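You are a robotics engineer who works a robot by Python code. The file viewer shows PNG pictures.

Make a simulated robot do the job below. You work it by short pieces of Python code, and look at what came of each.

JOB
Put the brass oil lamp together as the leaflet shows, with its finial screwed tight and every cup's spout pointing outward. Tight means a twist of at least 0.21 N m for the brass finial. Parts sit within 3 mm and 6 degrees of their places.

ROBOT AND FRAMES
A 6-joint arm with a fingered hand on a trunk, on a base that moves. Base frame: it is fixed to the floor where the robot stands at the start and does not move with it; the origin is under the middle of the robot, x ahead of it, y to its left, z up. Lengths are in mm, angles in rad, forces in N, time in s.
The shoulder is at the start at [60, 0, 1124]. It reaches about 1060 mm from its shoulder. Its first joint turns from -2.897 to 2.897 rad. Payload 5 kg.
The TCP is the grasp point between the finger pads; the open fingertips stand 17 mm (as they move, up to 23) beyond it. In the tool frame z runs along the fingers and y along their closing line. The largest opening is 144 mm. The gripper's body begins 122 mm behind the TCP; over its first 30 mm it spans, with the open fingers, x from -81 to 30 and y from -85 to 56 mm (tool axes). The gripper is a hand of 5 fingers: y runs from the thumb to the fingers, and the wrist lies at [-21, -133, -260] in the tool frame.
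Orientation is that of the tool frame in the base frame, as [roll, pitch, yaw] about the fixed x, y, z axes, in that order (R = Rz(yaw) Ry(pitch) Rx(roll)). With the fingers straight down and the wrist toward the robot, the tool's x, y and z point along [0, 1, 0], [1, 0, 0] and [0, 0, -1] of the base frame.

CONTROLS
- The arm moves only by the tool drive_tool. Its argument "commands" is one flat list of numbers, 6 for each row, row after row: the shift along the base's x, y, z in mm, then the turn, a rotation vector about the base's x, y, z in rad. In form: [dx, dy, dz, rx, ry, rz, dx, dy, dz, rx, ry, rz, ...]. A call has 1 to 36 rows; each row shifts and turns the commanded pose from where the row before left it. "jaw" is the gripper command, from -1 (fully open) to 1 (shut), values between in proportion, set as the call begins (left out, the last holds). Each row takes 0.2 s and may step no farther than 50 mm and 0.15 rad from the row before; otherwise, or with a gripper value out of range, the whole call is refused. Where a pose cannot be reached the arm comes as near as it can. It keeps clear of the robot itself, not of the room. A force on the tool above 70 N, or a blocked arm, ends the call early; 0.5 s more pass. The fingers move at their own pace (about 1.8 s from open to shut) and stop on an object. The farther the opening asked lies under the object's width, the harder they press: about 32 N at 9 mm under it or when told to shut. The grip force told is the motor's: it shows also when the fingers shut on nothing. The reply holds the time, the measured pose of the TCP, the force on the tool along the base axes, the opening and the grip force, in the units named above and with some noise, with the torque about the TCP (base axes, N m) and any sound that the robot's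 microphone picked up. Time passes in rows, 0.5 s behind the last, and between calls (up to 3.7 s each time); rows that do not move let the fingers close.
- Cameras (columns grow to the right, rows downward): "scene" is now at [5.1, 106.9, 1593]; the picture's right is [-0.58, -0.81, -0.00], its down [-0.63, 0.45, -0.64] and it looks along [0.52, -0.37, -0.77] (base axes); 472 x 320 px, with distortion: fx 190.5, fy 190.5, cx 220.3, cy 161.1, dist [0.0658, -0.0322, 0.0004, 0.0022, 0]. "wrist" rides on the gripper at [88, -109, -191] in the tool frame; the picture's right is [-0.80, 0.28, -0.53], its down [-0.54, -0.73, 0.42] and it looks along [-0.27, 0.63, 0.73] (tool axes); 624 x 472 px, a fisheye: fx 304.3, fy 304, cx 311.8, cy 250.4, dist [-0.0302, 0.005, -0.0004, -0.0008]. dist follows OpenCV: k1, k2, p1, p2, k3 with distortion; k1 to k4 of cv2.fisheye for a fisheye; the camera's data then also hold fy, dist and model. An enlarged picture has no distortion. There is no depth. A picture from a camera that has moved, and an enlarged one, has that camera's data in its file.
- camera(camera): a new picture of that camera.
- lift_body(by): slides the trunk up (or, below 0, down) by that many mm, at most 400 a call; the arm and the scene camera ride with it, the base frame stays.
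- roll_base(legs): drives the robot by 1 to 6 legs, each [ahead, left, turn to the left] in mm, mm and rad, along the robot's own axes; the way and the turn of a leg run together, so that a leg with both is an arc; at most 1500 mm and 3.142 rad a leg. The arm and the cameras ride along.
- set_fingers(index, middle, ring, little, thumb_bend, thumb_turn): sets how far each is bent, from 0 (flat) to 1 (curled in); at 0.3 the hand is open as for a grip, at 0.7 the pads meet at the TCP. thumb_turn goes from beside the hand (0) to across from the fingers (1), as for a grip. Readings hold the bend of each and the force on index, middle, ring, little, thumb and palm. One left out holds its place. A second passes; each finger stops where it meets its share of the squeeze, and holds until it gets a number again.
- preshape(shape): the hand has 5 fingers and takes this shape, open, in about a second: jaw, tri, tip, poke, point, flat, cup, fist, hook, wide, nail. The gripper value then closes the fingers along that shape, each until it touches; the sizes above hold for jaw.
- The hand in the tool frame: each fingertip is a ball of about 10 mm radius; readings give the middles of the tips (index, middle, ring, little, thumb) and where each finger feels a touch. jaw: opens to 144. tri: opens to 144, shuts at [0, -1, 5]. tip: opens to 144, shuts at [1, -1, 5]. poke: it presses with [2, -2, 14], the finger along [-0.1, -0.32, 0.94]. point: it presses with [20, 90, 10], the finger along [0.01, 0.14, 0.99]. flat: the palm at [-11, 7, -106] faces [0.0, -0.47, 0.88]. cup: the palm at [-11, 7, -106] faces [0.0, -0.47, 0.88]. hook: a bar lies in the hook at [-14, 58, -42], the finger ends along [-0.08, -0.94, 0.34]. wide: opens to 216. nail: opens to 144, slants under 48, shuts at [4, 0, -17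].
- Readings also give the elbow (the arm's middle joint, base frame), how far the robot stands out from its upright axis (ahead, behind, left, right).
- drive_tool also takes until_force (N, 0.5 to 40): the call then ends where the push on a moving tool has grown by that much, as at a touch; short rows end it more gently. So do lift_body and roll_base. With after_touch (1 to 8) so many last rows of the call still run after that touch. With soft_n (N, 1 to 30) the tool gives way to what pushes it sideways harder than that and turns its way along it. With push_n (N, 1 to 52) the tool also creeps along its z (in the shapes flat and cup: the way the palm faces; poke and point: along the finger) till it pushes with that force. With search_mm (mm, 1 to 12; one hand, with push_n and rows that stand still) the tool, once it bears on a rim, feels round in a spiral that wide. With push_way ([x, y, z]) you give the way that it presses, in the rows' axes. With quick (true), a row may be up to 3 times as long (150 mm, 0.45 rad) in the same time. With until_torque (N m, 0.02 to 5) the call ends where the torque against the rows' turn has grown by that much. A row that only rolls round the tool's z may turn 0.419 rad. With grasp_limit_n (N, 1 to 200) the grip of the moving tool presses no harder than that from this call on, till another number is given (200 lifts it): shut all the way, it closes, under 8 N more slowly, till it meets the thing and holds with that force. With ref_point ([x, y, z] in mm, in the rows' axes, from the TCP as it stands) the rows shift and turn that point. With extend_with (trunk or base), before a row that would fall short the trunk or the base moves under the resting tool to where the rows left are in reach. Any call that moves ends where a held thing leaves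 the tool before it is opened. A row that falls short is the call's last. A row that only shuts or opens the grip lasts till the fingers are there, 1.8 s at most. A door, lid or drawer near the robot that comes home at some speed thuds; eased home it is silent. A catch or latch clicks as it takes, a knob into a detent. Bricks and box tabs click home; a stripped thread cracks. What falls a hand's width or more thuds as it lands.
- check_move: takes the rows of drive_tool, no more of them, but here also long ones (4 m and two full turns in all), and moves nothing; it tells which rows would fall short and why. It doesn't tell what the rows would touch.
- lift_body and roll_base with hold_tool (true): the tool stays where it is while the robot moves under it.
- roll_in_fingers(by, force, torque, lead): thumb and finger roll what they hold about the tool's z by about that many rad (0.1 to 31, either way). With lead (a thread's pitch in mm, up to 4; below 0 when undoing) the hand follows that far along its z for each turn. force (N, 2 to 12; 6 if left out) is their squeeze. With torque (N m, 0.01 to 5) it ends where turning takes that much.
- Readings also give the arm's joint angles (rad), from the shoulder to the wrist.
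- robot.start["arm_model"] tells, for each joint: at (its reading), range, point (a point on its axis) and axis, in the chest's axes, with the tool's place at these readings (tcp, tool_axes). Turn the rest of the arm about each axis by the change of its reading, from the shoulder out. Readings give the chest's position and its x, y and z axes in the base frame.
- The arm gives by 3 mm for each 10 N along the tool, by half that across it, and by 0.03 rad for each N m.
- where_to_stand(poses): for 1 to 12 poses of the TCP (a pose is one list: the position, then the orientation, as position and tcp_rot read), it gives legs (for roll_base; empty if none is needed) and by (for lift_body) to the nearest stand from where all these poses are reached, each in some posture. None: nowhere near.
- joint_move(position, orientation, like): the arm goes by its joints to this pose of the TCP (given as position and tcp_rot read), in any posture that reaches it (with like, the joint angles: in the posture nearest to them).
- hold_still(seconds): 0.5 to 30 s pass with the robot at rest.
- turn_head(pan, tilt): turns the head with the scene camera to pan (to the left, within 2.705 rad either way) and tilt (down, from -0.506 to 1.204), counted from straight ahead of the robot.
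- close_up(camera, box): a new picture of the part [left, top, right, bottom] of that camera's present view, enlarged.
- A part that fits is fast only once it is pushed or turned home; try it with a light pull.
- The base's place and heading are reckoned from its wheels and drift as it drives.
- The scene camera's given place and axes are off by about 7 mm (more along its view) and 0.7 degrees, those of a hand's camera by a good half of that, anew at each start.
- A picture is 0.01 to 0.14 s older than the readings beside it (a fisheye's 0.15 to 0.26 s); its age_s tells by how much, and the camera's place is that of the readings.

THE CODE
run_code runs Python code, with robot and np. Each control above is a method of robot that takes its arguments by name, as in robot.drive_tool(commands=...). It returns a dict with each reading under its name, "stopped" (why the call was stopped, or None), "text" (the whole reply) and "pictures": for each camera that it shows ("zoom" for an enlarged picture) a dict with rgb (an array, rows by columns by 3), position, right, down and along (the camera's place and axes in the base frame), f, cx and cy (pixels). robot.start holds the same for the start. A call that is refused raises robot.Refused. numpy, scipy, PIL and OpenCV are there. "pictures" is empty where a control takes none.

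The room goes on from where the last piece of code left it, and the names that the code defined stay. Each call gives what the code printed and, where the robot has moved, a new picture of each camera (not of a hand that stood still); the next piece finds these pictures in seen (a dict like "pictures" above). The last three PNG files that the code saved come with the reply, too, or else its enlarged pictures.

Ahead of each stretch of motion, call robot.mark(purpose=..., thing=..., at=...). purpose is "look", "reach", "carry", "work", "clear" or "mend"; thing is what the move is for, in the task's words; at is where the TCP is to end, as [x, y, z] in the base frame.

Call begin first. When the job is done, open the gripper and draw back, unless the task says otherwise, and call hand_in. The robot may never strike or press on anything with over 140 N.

Request:
begin()

```text
The code runs in /workdir/runs/start0.
time_s: 0.0
position: [-66.9, -449.2, 1076.2]
tcp_rot: [3.14, -0.003, 1.569]
wrist_force: [0.5, 0.2, -0.1]
ft_torque: [0.0, 0.0, 0.03]
width: 143.9
grip_force: 0.1
shape: jaw
bend: [0.3, 0.3, 0.3, 0.3, 0.3, 0.97]
finger forces: [0.0, 0.1, 0.0, 0.0, 0.1, 0.1]
fingertips: [[9.1, 81.4, 5.2], [-15.9, 81.5, 7.1], [-39.2, 82.1, -0.3], [-61.4, 79.5, -25.7], [-0.3, -83.1, 2.8]]
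joint angles: [2.077, 0.295, 0.0, 1.651, -0.047, 1.881, -2.791]
elbow: [-4.9, -124.0, 1450.1]
trunk travel left (down, up): [-533.0, 57.0]
robot x, y, heading: [3.0, 1.5, 0.0]
stands out: [319.0, 319.0, 319.0, 538.0]
chest position: [-0.8, -1.5, 1123.9]
chest axes: [[1.0, 0.0, 0.001], [0.0, 1.0, 0.0009], [-0.001, -0.0009, 1.0]]
head pan, tilt: [-0.62, 0.881]
at 0 s; pictures: scene, wrist
```

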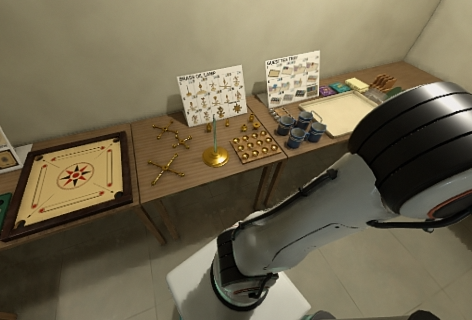

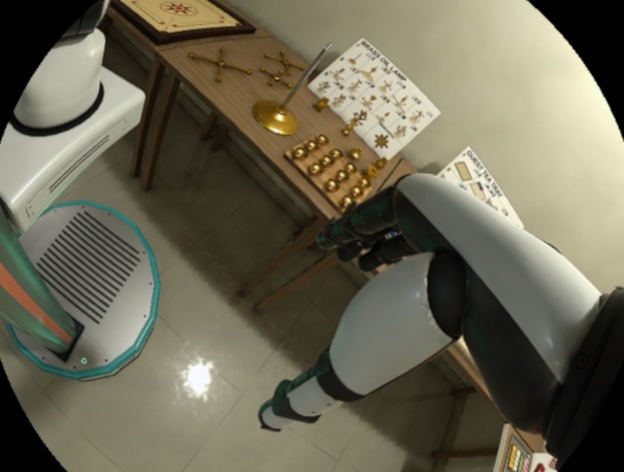

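```python
import numpy as np, cv2
from PIL import Image
print(robot.start.keys())
print(robot.start['arm_model'])
for k,v in robot.start['pictures'].items():
    print(k,{a:b for a,b in v.items() if a!='rgb'})
r=robot.close_up(camera='scene',box=[172,60,252,130])
z=r['pictures']['zoom']; print(z['rgb'].shape,{a:b for a,b in z.items() if a!='rgb'})
r=robot.close_up(camera='scene',box=[140,105,290,195])
r=robot.close_up(camera='wrist',box=[300,30,445,165])
```

```text
dict_keys(['stopped', 'text', 'time_s', 'position', 'tcp_rot', 'wrist_force', 'ft_torque', 'width', 'grip_force', 'shape', 'bend', 'finger forces', 'fingertips', 'joint angles', 'elbow', 'trunk travel left (down, up)', 'robot x, y, heading', 'stands out', 'chest position', 'chest axes', 'head pan, tilt', 'pictures', 'arm_model'])
{'at': [2.07659, 0.29461, 0.0, 1.65021, -0.04677, 1.88181, -2.79096], 'range': [[-2.86234, 2.86234], [-1.46608, 2.05949], [0.0, 0.0], [0.03491, 2.56563], [-2.86234, 2.86234], [-2.86234, 2.86234], [-3.00197, 3.00197]], 'point': [[60.9, 0.9, -171.4], [61.1, 1.0, 0.2], [46.3, -25.9, 101.8], [-6.5, -121.3, 327.5], [-72.6, -240.8, 316.1], [-198.5, -468.0, 214.5], [-156.5, -468.1, 158.5]], 'axis': [[-0.001, -0.0009, -1.0], [0.8748, -0.4845, -0.0004], [0.0, 0.0, 0.0], [0.8748, -0.4845, -0.0004], [-0.4513, -0.8146, -0.3643], [0.5381, -0.8136, -0.2202], [0.601, -0.0009, -0.7993]], 'slides': [False, False, False, False, False, False, False], 'tcp': [-65.5, -447.0, -45.9], 'tool_axes': [[0.0003, 1.0, -0.0009], [1.0, -0.0004, -0.001], [-0.001, -0.0009, -1.0]]}
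scene {'position': array([   5.1,  106.9, 1593. ]), 'right': array([-0.5802, -0.8145, -0.0013]), 'down': array([-0.6275,  0.448 , -0.6369]), 'along': array([ 0.5193, -0.3687, -0.771 ]), 'f': 190.5, 'cx': 220.3, 'cy': 161.1, 'fy': 190.5, 'dist': array([ 0.0658, -0.0322,  0.0004,  0.0022,  0.    ]), 'model': 'radial', 'age_s': 0.104}
wrist {'position': array([-176.1, -361.1, 1267.6]), 'right': array([ 0.2821, -0.7969,  0.5341]), 'down': array([-0.7255, -0.5416, -0.4248]), 'along': array([ 0.6278, -0.2677, -0.7309]), 'f': 304.3, 'cx': 311.8, 'cy': 250.4, 'fy': 304.0, 'dist': array([-0.0302,  0.005 , -0.0004, -0.0008]), 'model': 'fisheye', 'age_s': 0.218}
(319, 472, 3) {'position': array([   5.1,  106.9, 1593. ]), 'right': array([-0.5802, -0.8145, -0.0013]), 'down': array([-0.6275,  0.448 , -0.6369]), 'along': array([ 0.5193, -0.3687, -0.771 ]), 'f': 884.7, 'cx': 274.2, 'cy': 462.5, 'age_s': 0.104}
at 0 s; pictures: 002_zoom.png, 003_zoom.png, 004_zoom.png
```

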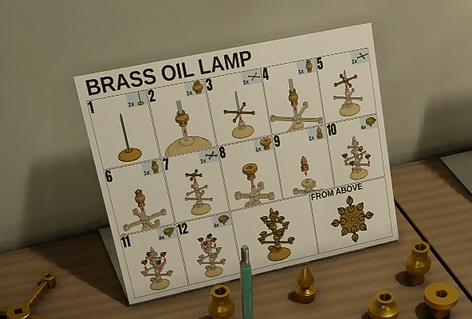

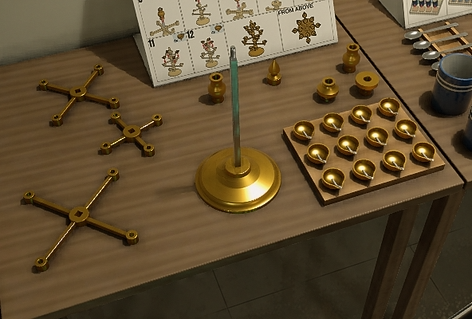

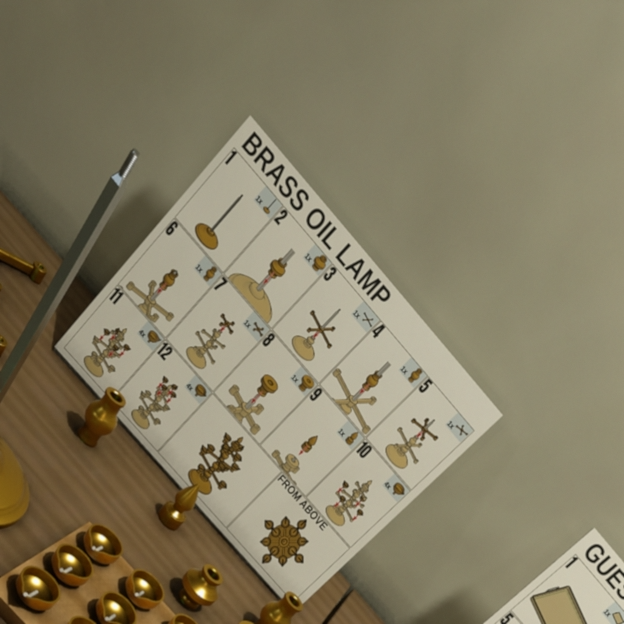

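```python
import os
def zoom(cam,box,name=None,scale=2):
    r=robot.close_up(camera=cam,box=list(map(float,box)))
    z=r['pictures']['zoom']
    if name:
        im=cv2.resize(z['rgb'],None,fx=scale,fy=scale,interpolation=cv2.INTER_CUBIC)
        Image.fromarray(im).save(name)
    return z
z1=zoom('wrist',[305,50,385,130],'a.png',2)
z2=zoom('wrist',[355,65,435,145],'b.png',2)
z3=zoom('scene',[176,72,216,112],'c.png',3)
print(z1['rgb'].shape,z3['rgb'].shape)
```

```text
(624, 624, 3) (319, 472, 3)
at 0 s; pictures: a.png, b.png, c.png
```

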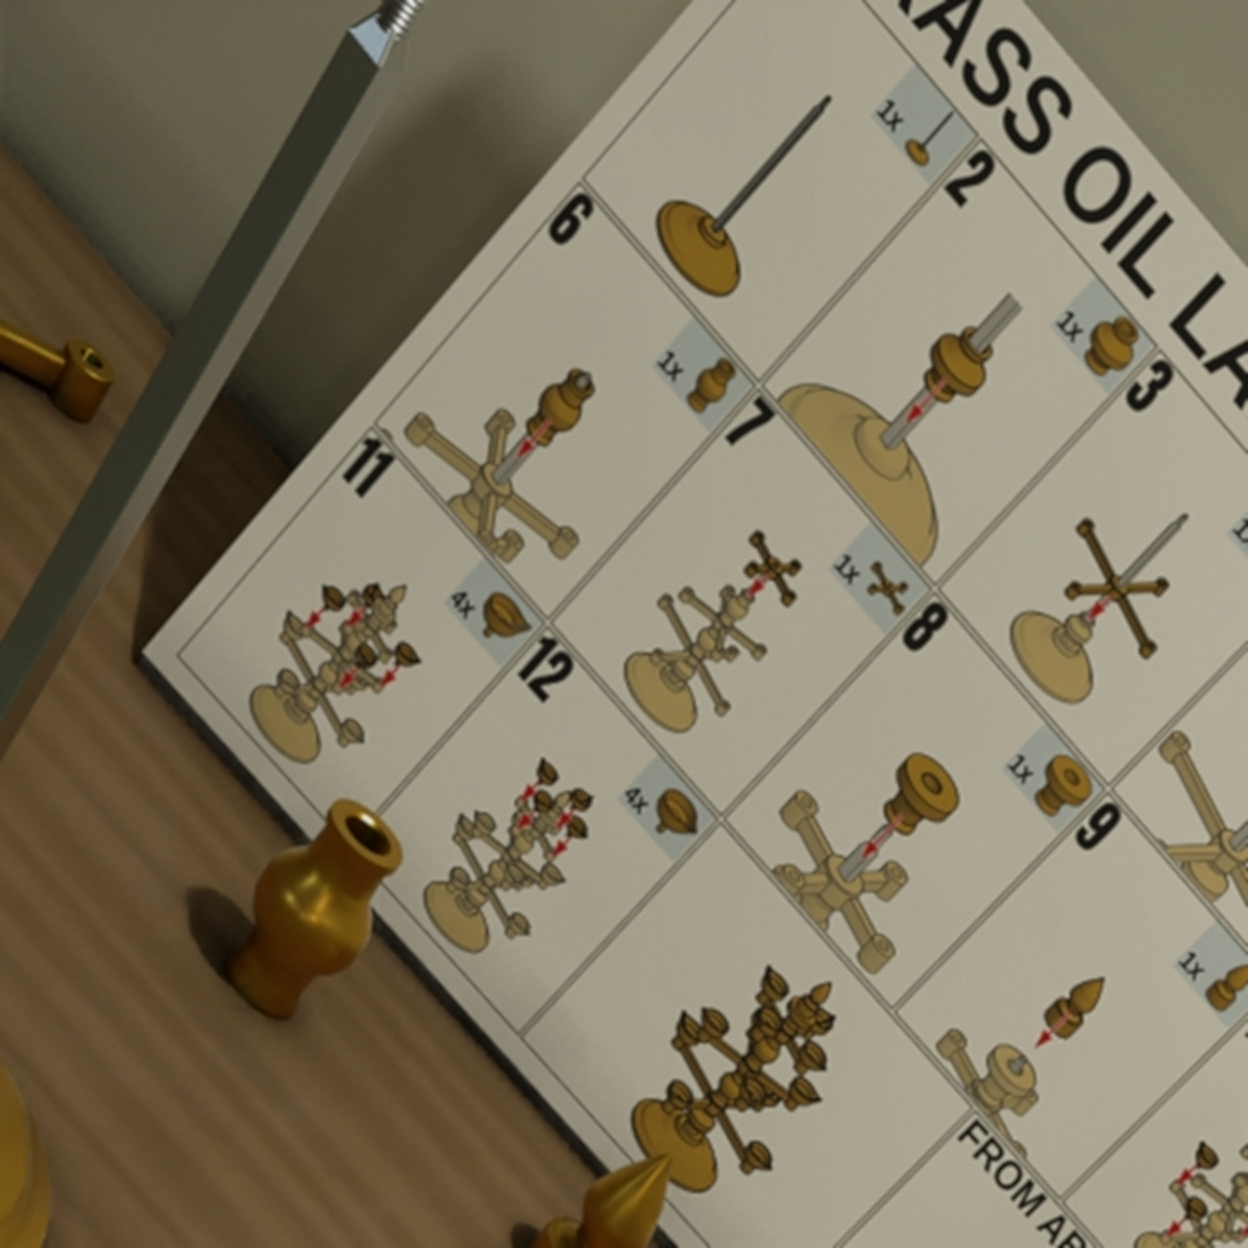

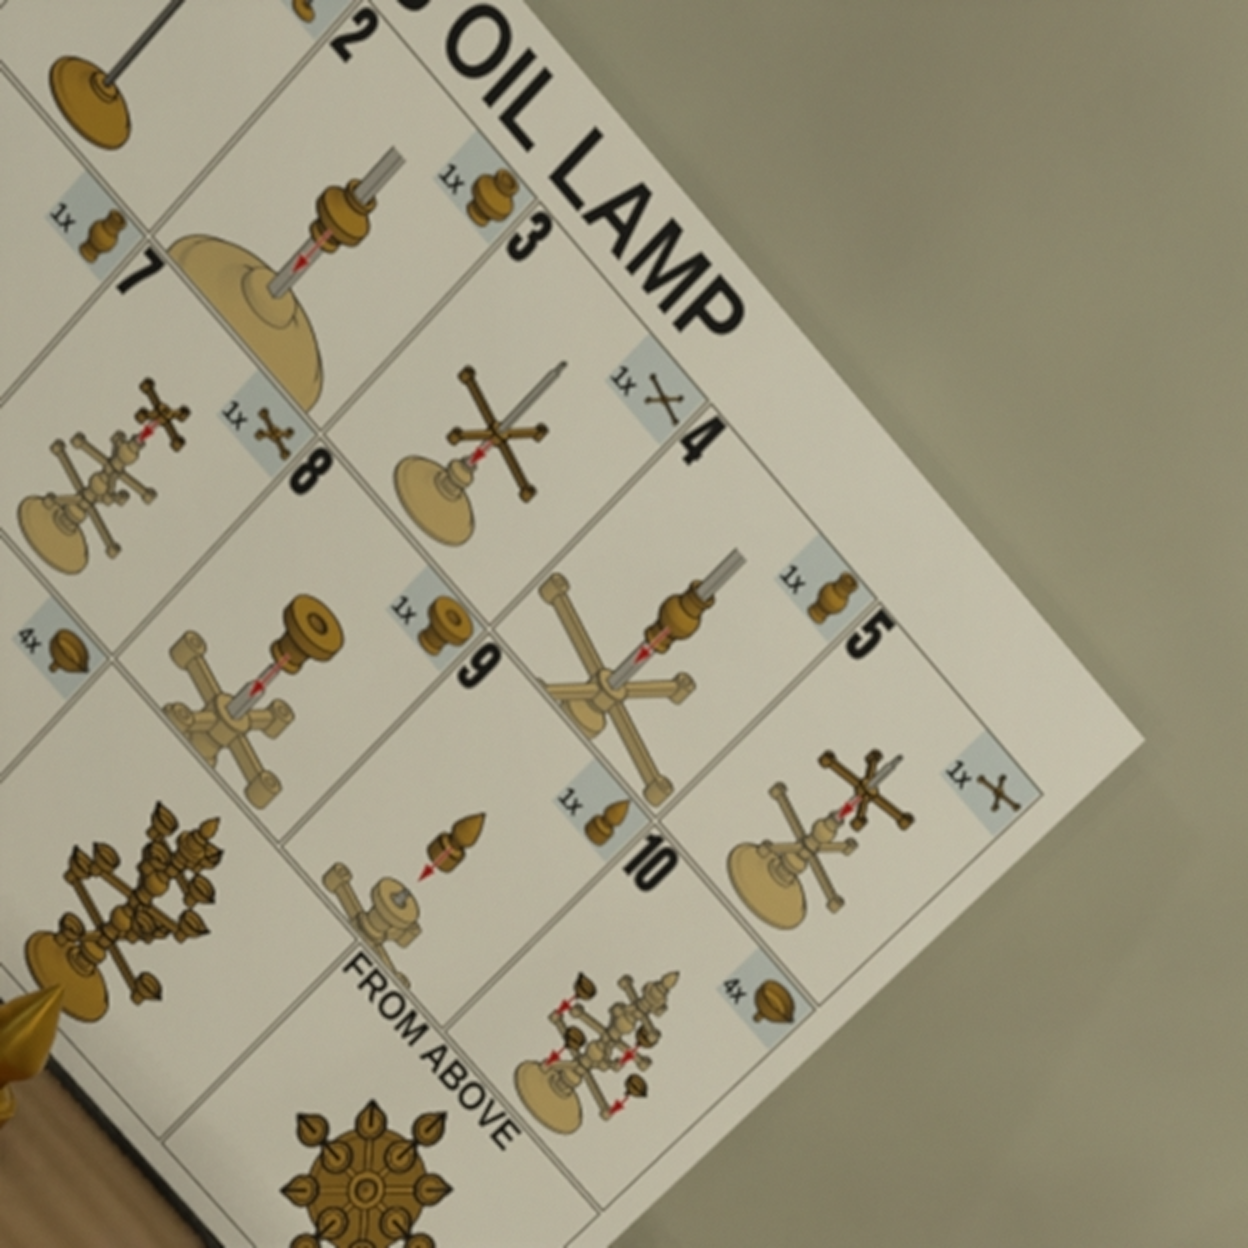

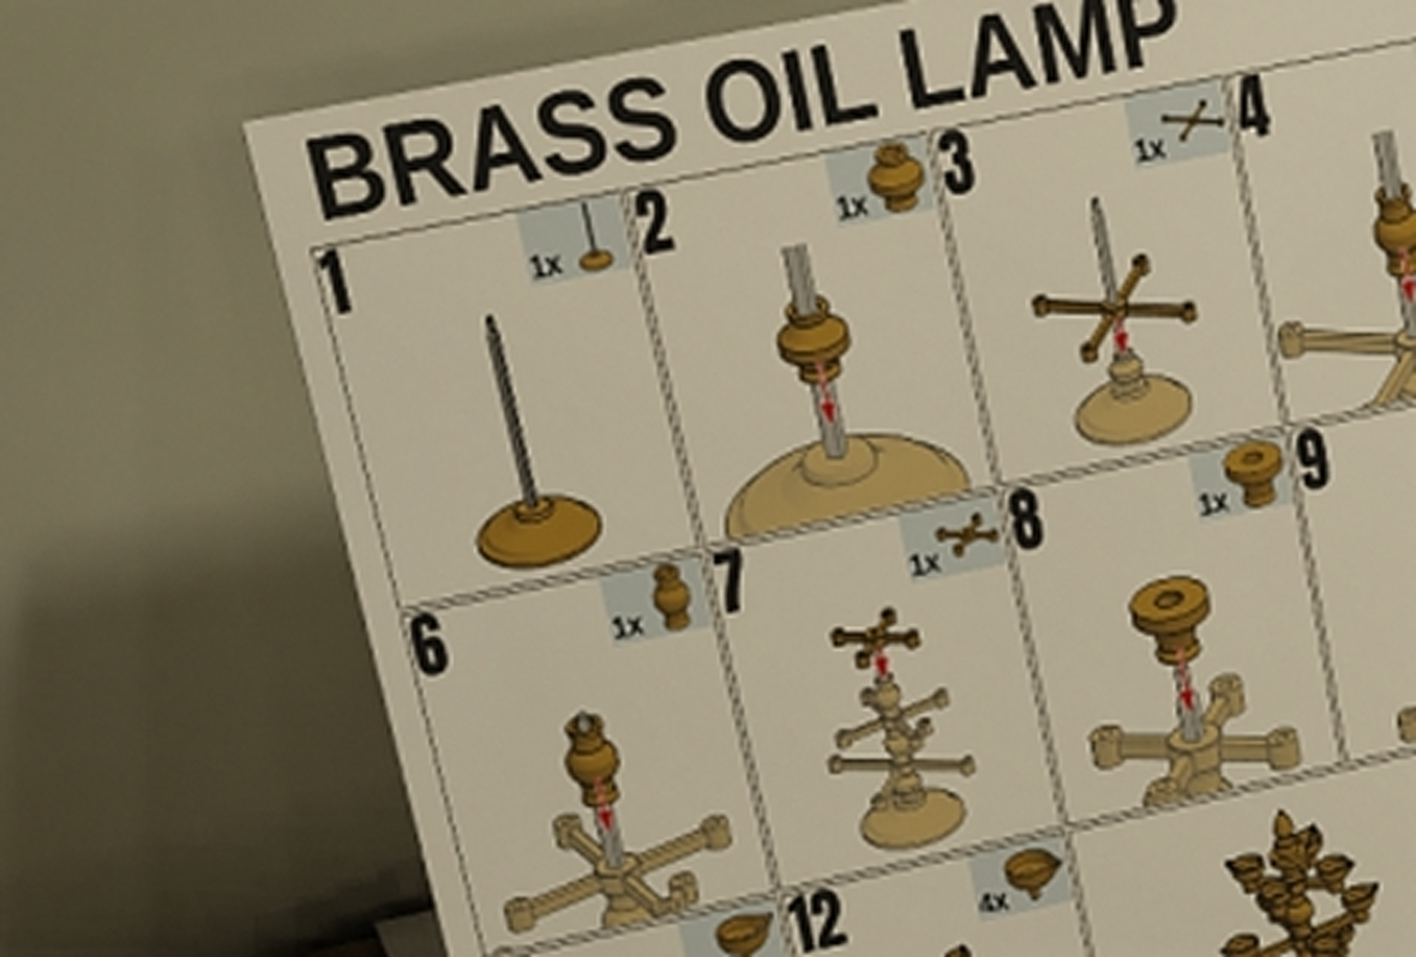

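```python
z1=zoom('wrist',[335,95,405,165],'a.png',2)
z2=zoom('wrist',[280,120,395,215],'b.png',2)
z3=zoom('wrist',[180,35,310,145],'c.png',2)
```

```text
at 0 s; pictures: a.png, b.png, c.png
```

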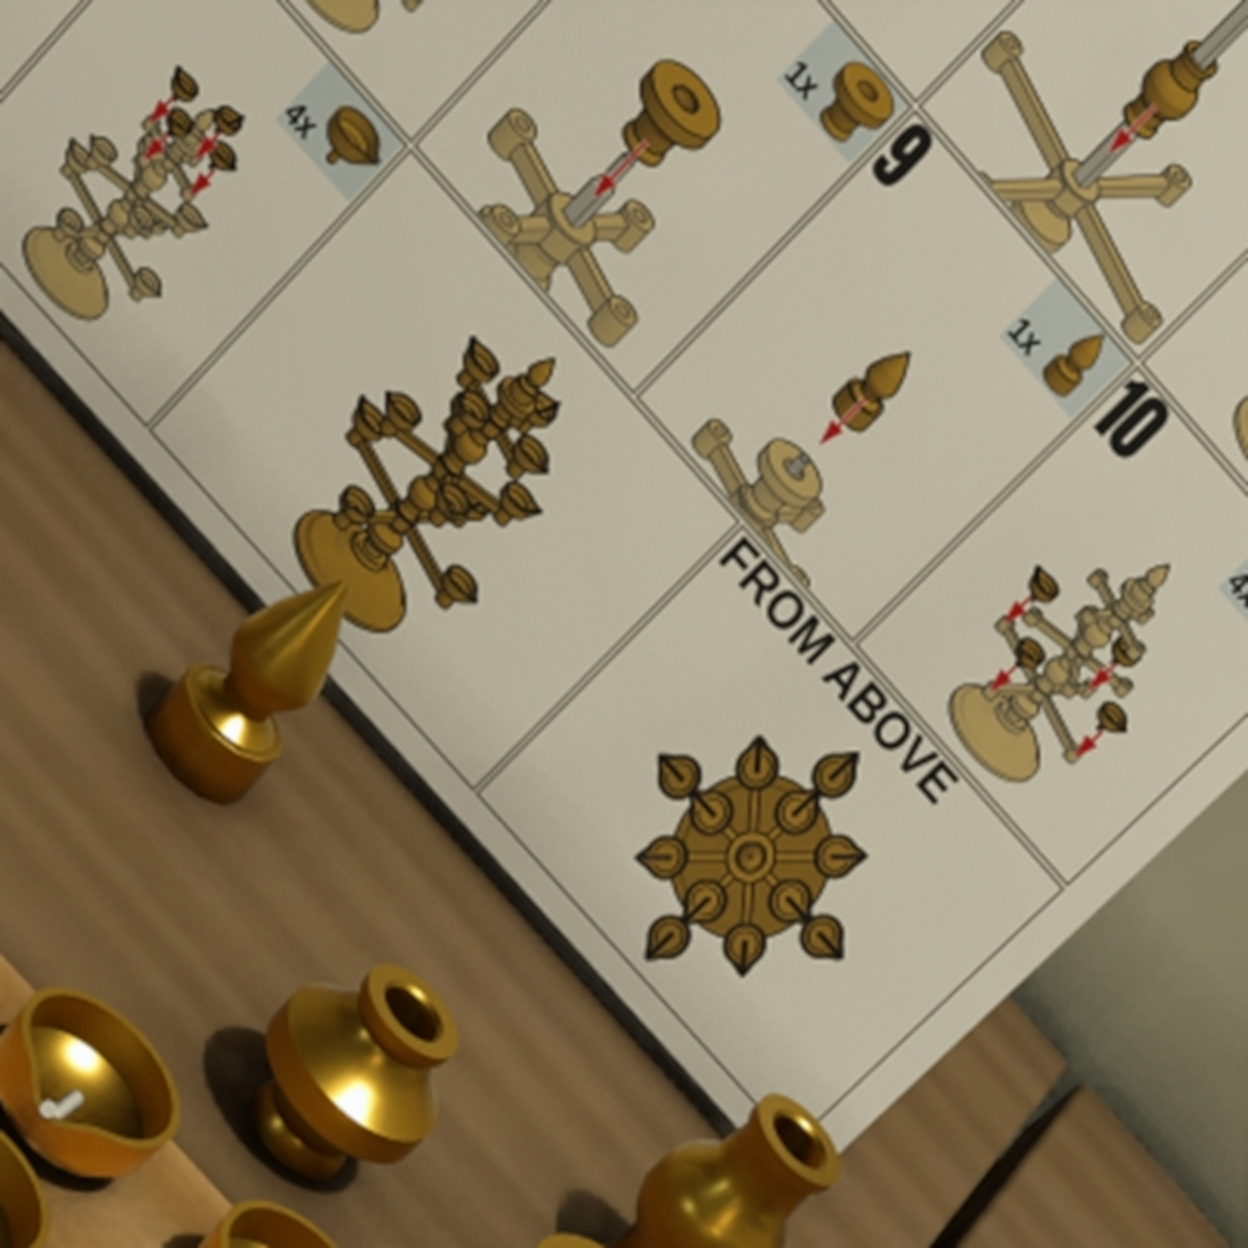

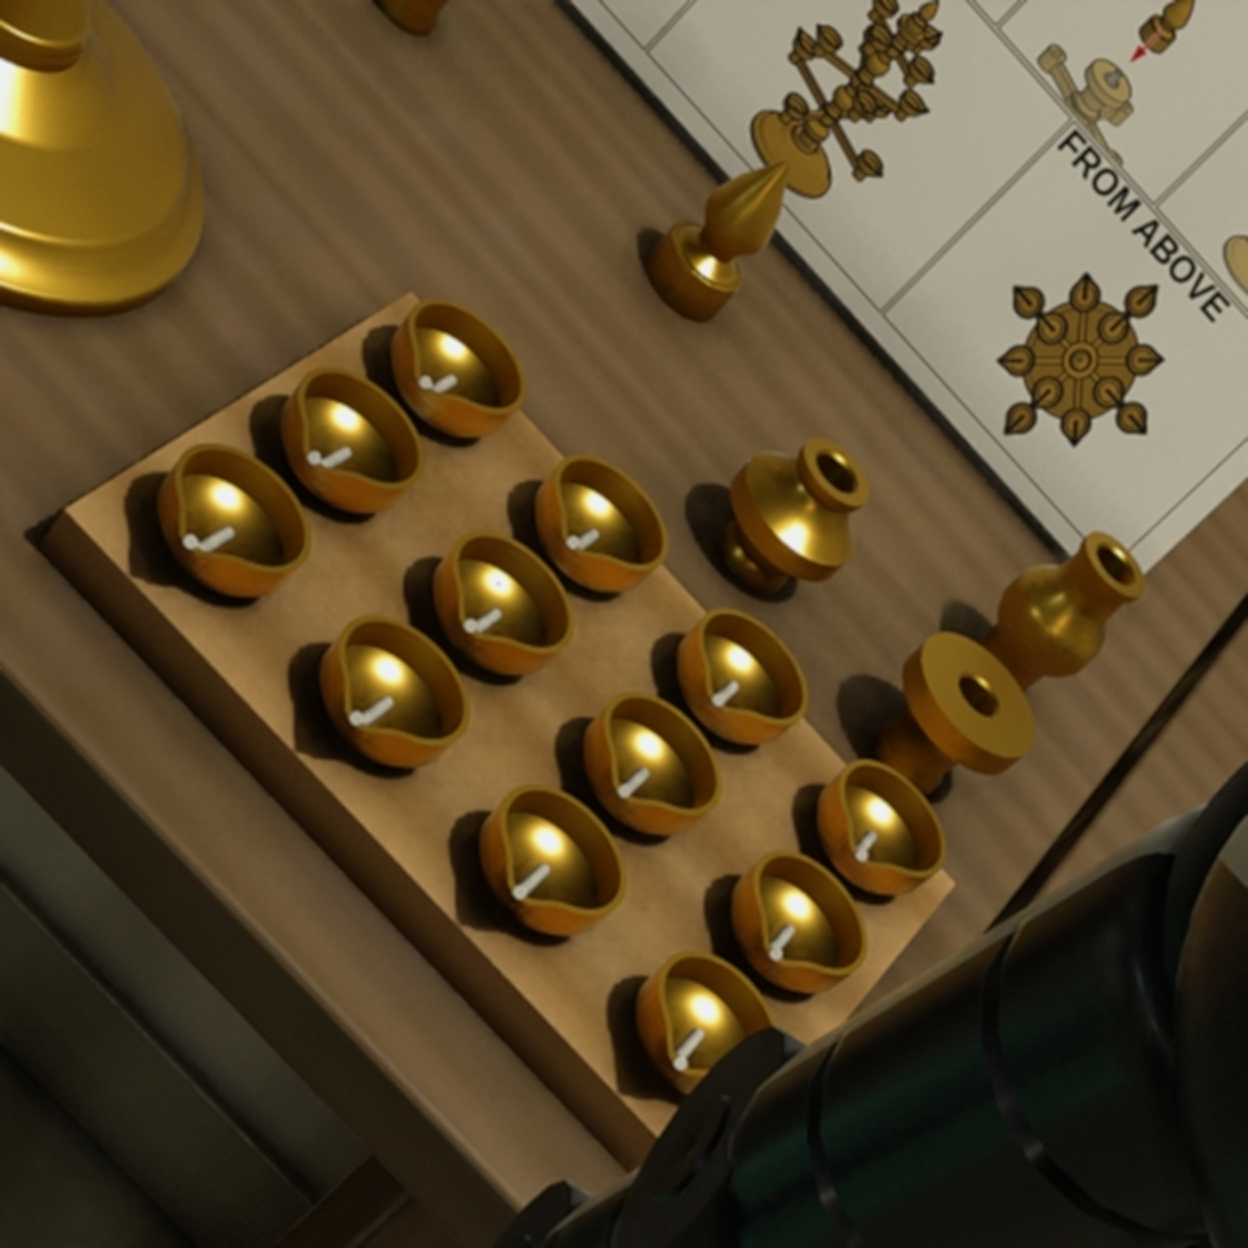

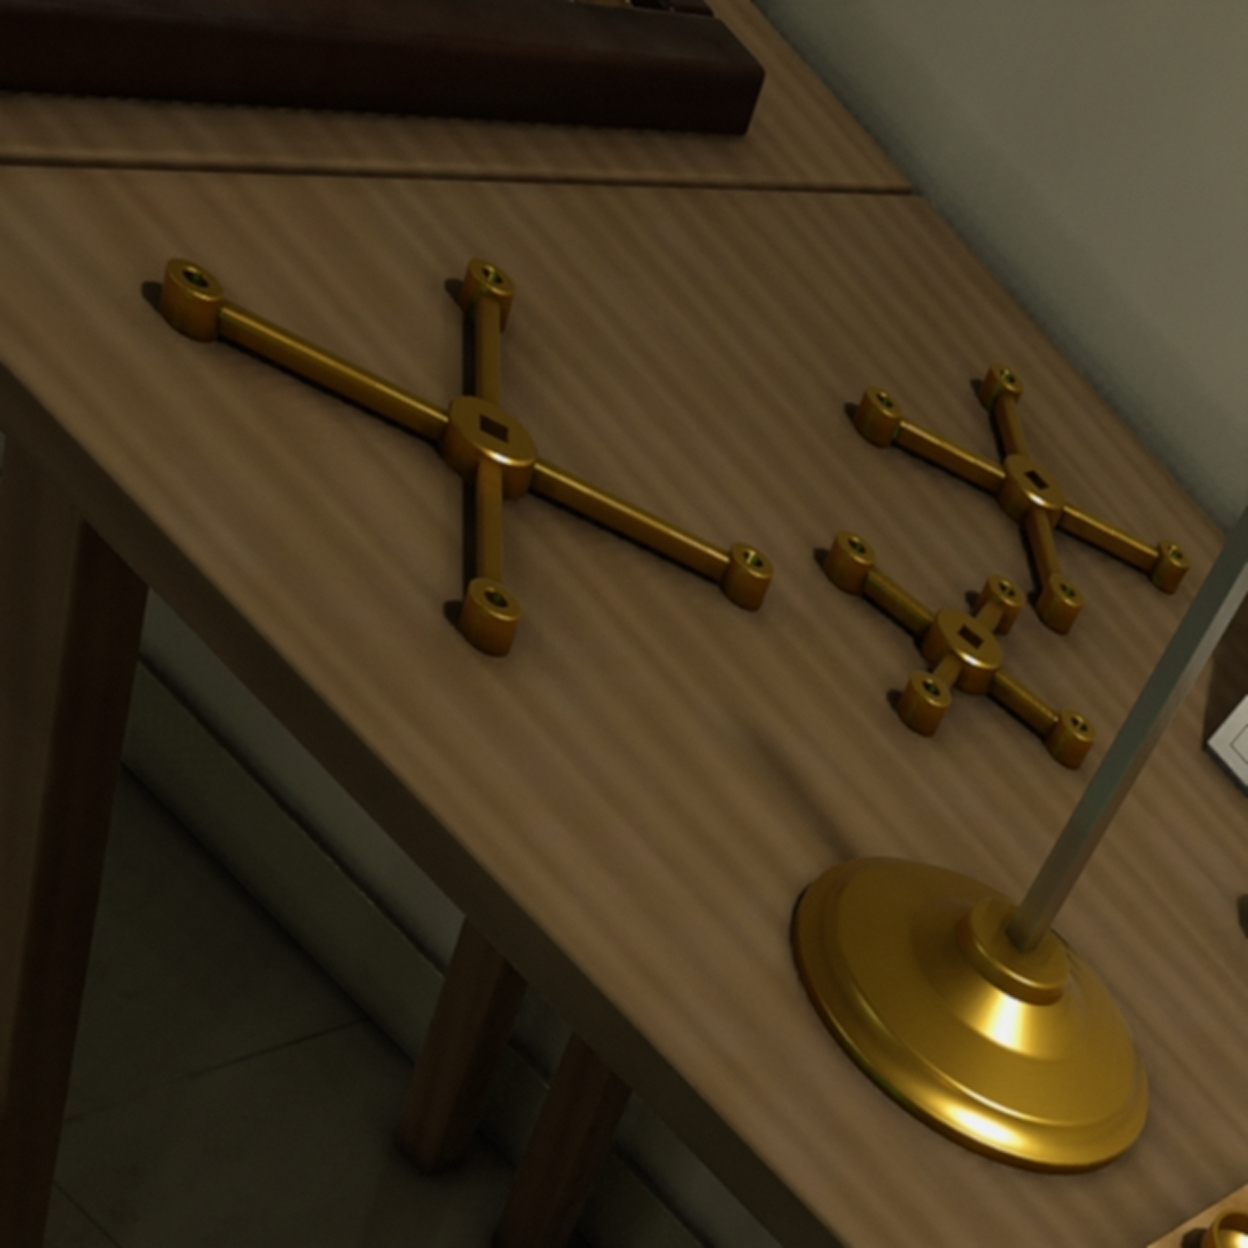

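```python
from scipy.spatial.transform import Rotation as Rot
from scipy.optimize import least_squares
def ray(p,u,v):
    if 'dist' in p and p.get('model') is not None:
        K=np.array([[p['f'],0,p['cx']],[0,p['fy'],p['cy']],[0,0,1.]])
        pt=np.array([[[u,v]]],float)
        if p['model']=='fisheye': x,y=cv2.fisheye.undistortPoints(pt,K,np.array(p['dist'],float))[0,0]
        else: x,y=cv2.undistortPoints(pt,K,np.array(p['dist'],float))[0,0]
    else:
        x=(u-p['cx'])/p['f']; y=(v-p['cy'])/p['f']
    d=x*np.array(p['right'])+y*np.array(p['down'])+np.array(p['along'])
    return np.array(p['position'],float),d/np.linalg.norm(d)
def proj(p,P):
    P=np.atleast_2d(np.array(P,float))-p['position']
    c=np.stack([P@p['right'],P@p['down'],P@p['along']],1)
    if 'dist' in p and p.get('model') is not None:
        K=np.array([[p['f'],0,p['cx']],[0,p['fy'],p['cy']],[0,0,1.]])
        if p['model']=='fisheye':
            r=np.hypot(c[:,0],c[:,1]); th=np.arctan2(r,c[:,2]); k=p['dist']
            td=th*(1+k[0]*th**2+k[1]*th**4+k[2]*th**6+k[3]*th**8)
            return np.stack([p['f']*td*c[:,0]/np.maximum(r,1e-9)+p['cx'],p['fy']*td*c[:,1]/np.maximum(r,1e-9)+p['cy']],1)
        return cv2.projectPoints(c,np.zeros(3),np.zeros(3),K,np.array(p['dist'],float))[0][:,0]
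    return np.stack([p['f']*c[:,0]/c[:,2]+p['cx'],p['f']*c[:,1]/c[:,2]+p['cy']],1)
def onz(p,u,v,z):
    o,d=ray(p,u,v); return o+d*(z-o[2])/d[2]
def tri(obs):
    A=np.zeros((3,3));b=np.zeros(3);rs=[]
    for p,u,v in obs:
        o,d=ray(p,u,v);M=np.eye(3)-np.outer(d,d);A+=M;b+=M@o;rs.append((o,M))
    X=np.linalg.solve(A,b)
    return X,[round(float(np.linalg.norm(M@(X-o))),2) for o,M in rs]
def up(p,s):
    q=dict(p); q['rgb']=cv2.resize(p['rgb'],None,fx=s,fy=s,interpolation=cv2.INTER_CUBIC)
    q['f']=p['f']*s; q['cx']=(p['cx']+.5)*s-.5; q['cy']=(p['cy']+.5)*s-.5
    if 'fy' in p: q['fy']=p['fy']*s
    return q
def Z(cam,box,name=None,s=2):
    q=up(robot.close_up(camera=cam,box=list(map(float,box)))['pictures']['zoom'],s)
    if name: Image.fromarray(q['rgb']).save(name)
    return q
np.set_printoptions(precision=2,suppress=True)
W1=up(z2,2); W2=up(z3,2); W0=up(z1,2)
print({a:b for a,b in z2.items() if a!='rgb'})
S1=Z('scene',[140,118,218,190],'a.png',3)
S2=Z('scene',[210,110,288,168],'b.png',3)
S3=Z('scene',[185,112,245,172],'c.png',3)
print(S1['rgb'].shape,S2['rgb'].shape,S3['rgb'].shape)
```

```text
{'position': array([-176.1, -361.1, 1267.6]), 'right': array([ 0.28, -0.8 ,  0.53]), 'down': array([-0.73, -0.54, -0.42]), 'along': array([ 0.63, -0.27, -0.73]), 'f': 1503.5, 'cx': 169.1, 'cy': 756.8, 'age_s': 0.218}
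(957, 1416, 3) (957, 1416, 3) (957, 1416, 3)
at 0 s; pictures: a.png, b.png, c.png
```

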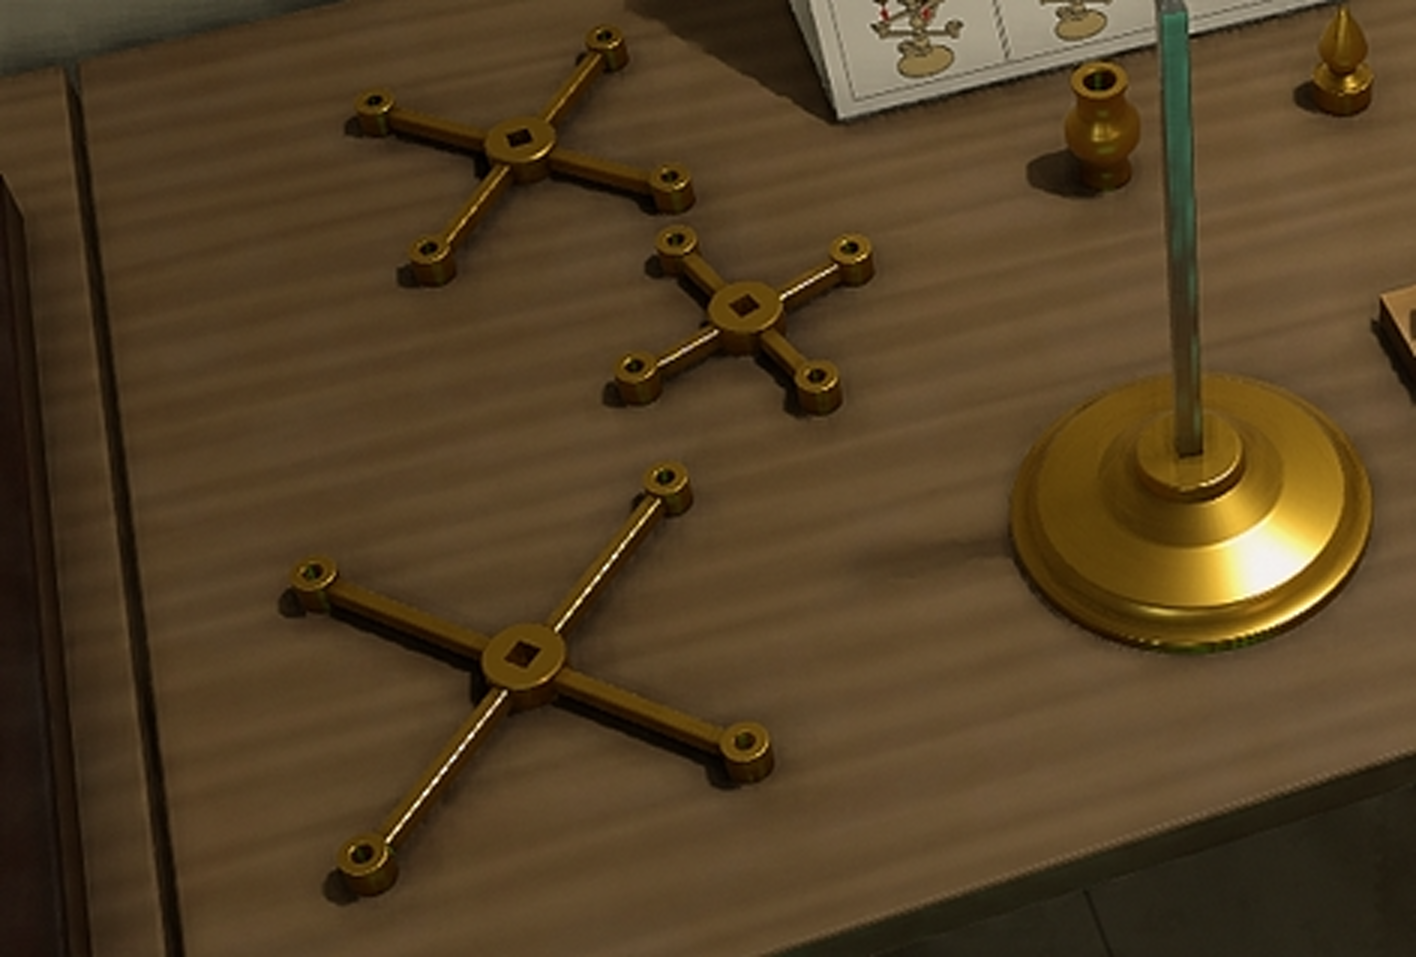

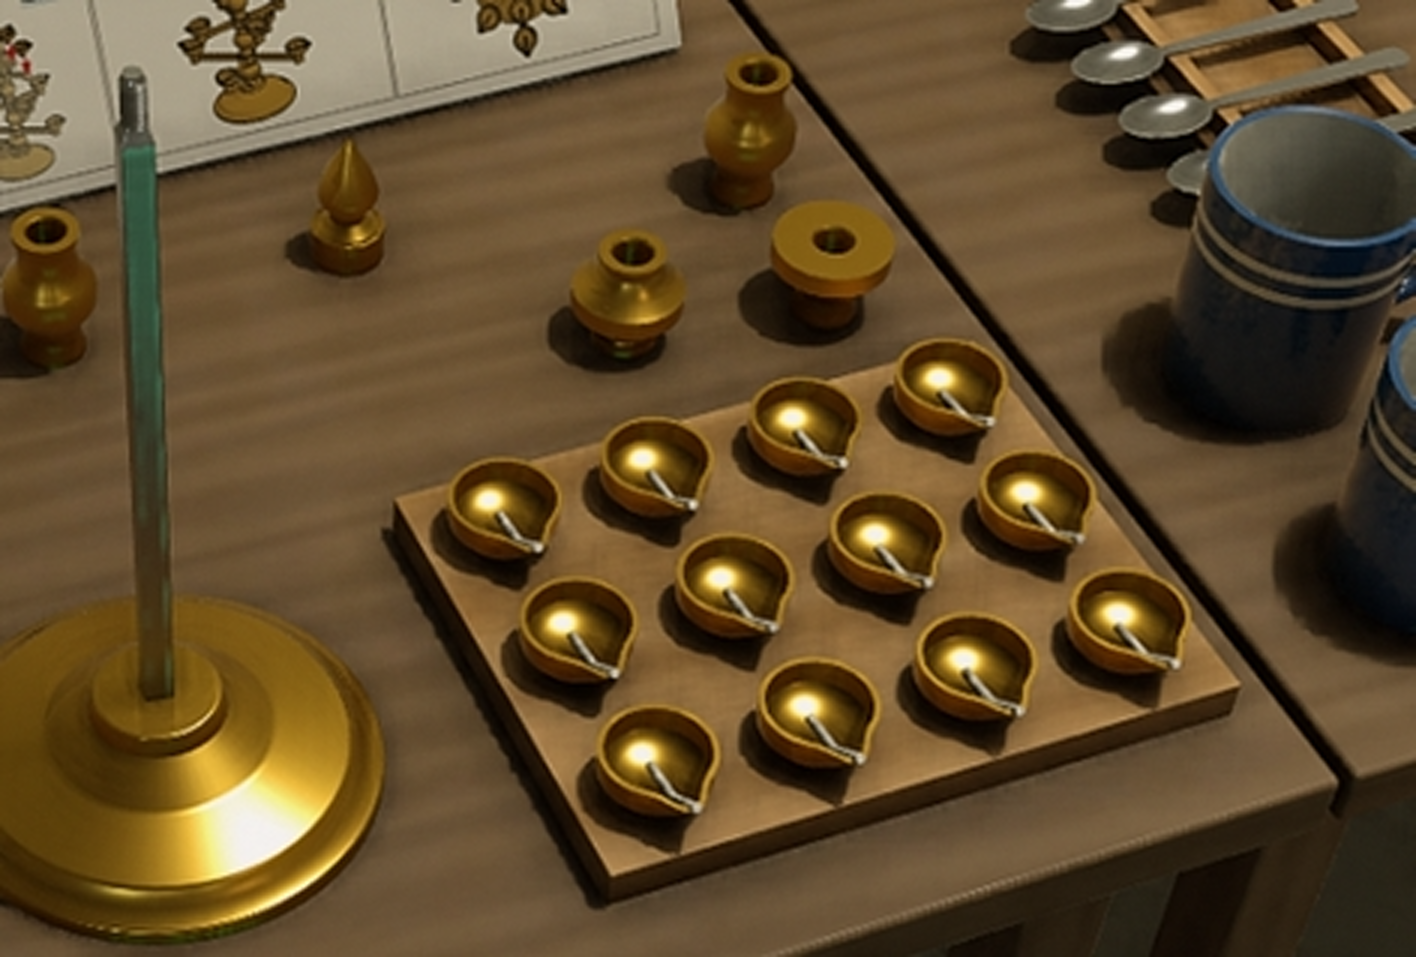

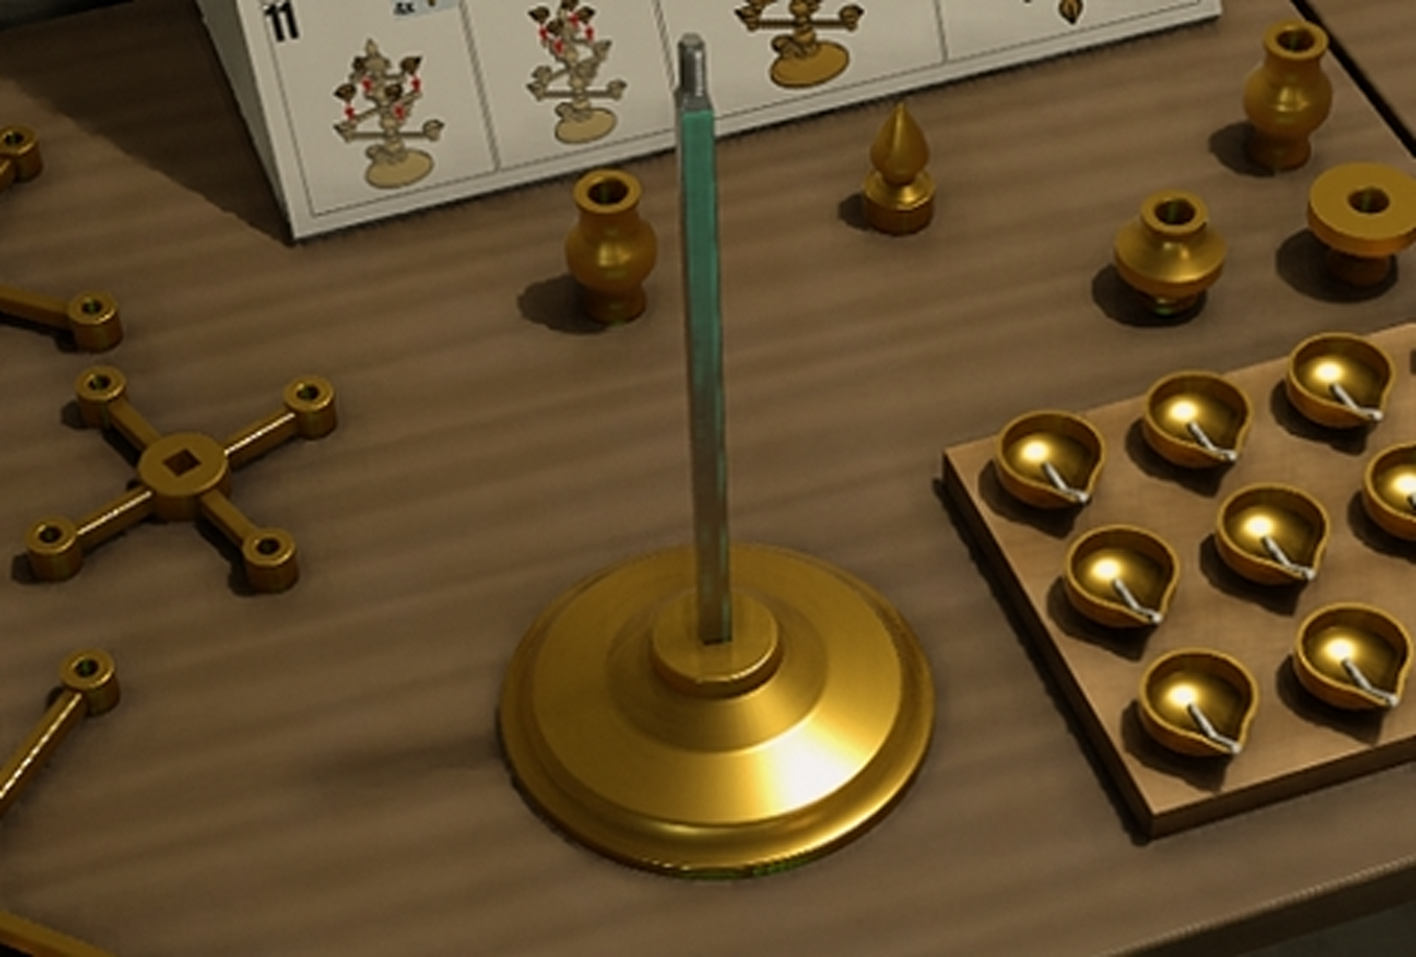

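```python
W3=Z('wrist',[295,35,345,115],'a.png',2)
pairs={
'Lc':[(S1,522,654),(W2,494,429)],
'L1':[(S1,363,854),(W2,194,276)],
'L2':[(S1,313,573),(W2,488,275)],
'L3':[(S1,666,477),(W2,751,559)],
'L4':[(S1,744,740),(W2,495,598)],
'Mc':[(S1,520,137),(W2,1036,479)],
'M1':[(S1,429,247),(W2,883,399)],
'M2':[(S1,373,100),(W2,1005,376)],
'M3':[(S1,604,37),(W2,1175,554)],
'M4':[(S1,670,177),(W2,1064,590)],
'Sc':[(S1,744,305),(W2,970,636)],
'S1':[(S1,635,367),(W2,855,545)],
'S2':[(S1,676,239),(W2,1005,588)],
'S3':[(S1,850,247),(W2,1078,722)],
'S4':[(S1,817,376),(W2,931,686)],
'knop':[(S2,632,249),(W1,834,470)],
'cap':[(S2,833,239),(W1,978,694)],
'vaseR':[(S2,758,72),(W1,1114,563)],
'fin':[(S2,349,139),(W1,786,163)],
'rodbase':[(S3,715,634),(W2,1022,936)],
'tray1':[(S2,612,880),(W1,66,510)],
'tray2':[(S2,395,498),(W1,413,292)],
'wick1':[(S2,696,806),(W1,191,542)],
'wick2':[(S2,537,548),(W1,426,383)],
'wick3':[(S2,1174,663),(W1,681,1063)],
}
P0={}
for k,o in pairs.items():
    X,e=tri(o);P0[k]=X;print(k,X,e)
```

```text
Lc [687.3  -15.38 784.52] [0.42, 0.42]
L1 [633.25  74.86 785.75] [0.54, 0.54]
L2 [774.4   37.14 786.37] [0.09, 0.09]
L3 [ 738.06 -105.84  785.51] [0.11, 0.11]
L4 [597.39 -67.67 783.95] [0.06, 0.06]
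Mc [ 973.39 -148.85  788.09] [0.23, 0.23]
M1 [926.82 -81.64 788.25] [0.07, 0.07]
M2 [1039.96 -102.23  788.04] [0.09, 0.09]
M3 [1020.72 -216.21  786.62] [0.53, 0.53]
M4 [ 907.   -194.36  786.48] [0.32, 0.32]
Sc [ 811.22 -182.47  785.77] [0.03, 0.03]
S1 [ 804.44 -124.72  786.14] [0.22, 0.22]
S2 [ 866.94 -177.07  786.79] [0.06, 0.06]
S3 [ 815.26 -239.65  786.67] [0.36, 0.36]
S4 [ 752.79 -187.52  786.18] [0.23, 0.23]
knop [ 683.19 -557.83  809.64] [1.91, 1.91]
cap [ 650.12 -632.02  801.3 ] [1.73, 1.73]
vaseR [ 723.07 -653.93  825.54] [1.8, 1.8]
fin [ 785.5  -499.76  823.82] [1.16, 1.16]
rodbase [ 603.62 -284.63  809.71] [0.37, 0.37]
tray1 [ 466.98 -372.16  782.07] [0.07, 0.07]
tray2 [ 649.93 -421.16  783.72] [0.47, 0.47]
wick1 [ 462.99 -401.95  801.7 ] [0.98, 0.98]
wick2 [ 586.11 -434.48  802.18] [0.56, 0.56]
wick3 [ 416.57 -575.57  801.66] [1.59, 1.59]
at 0 s; pictures: a.png
```

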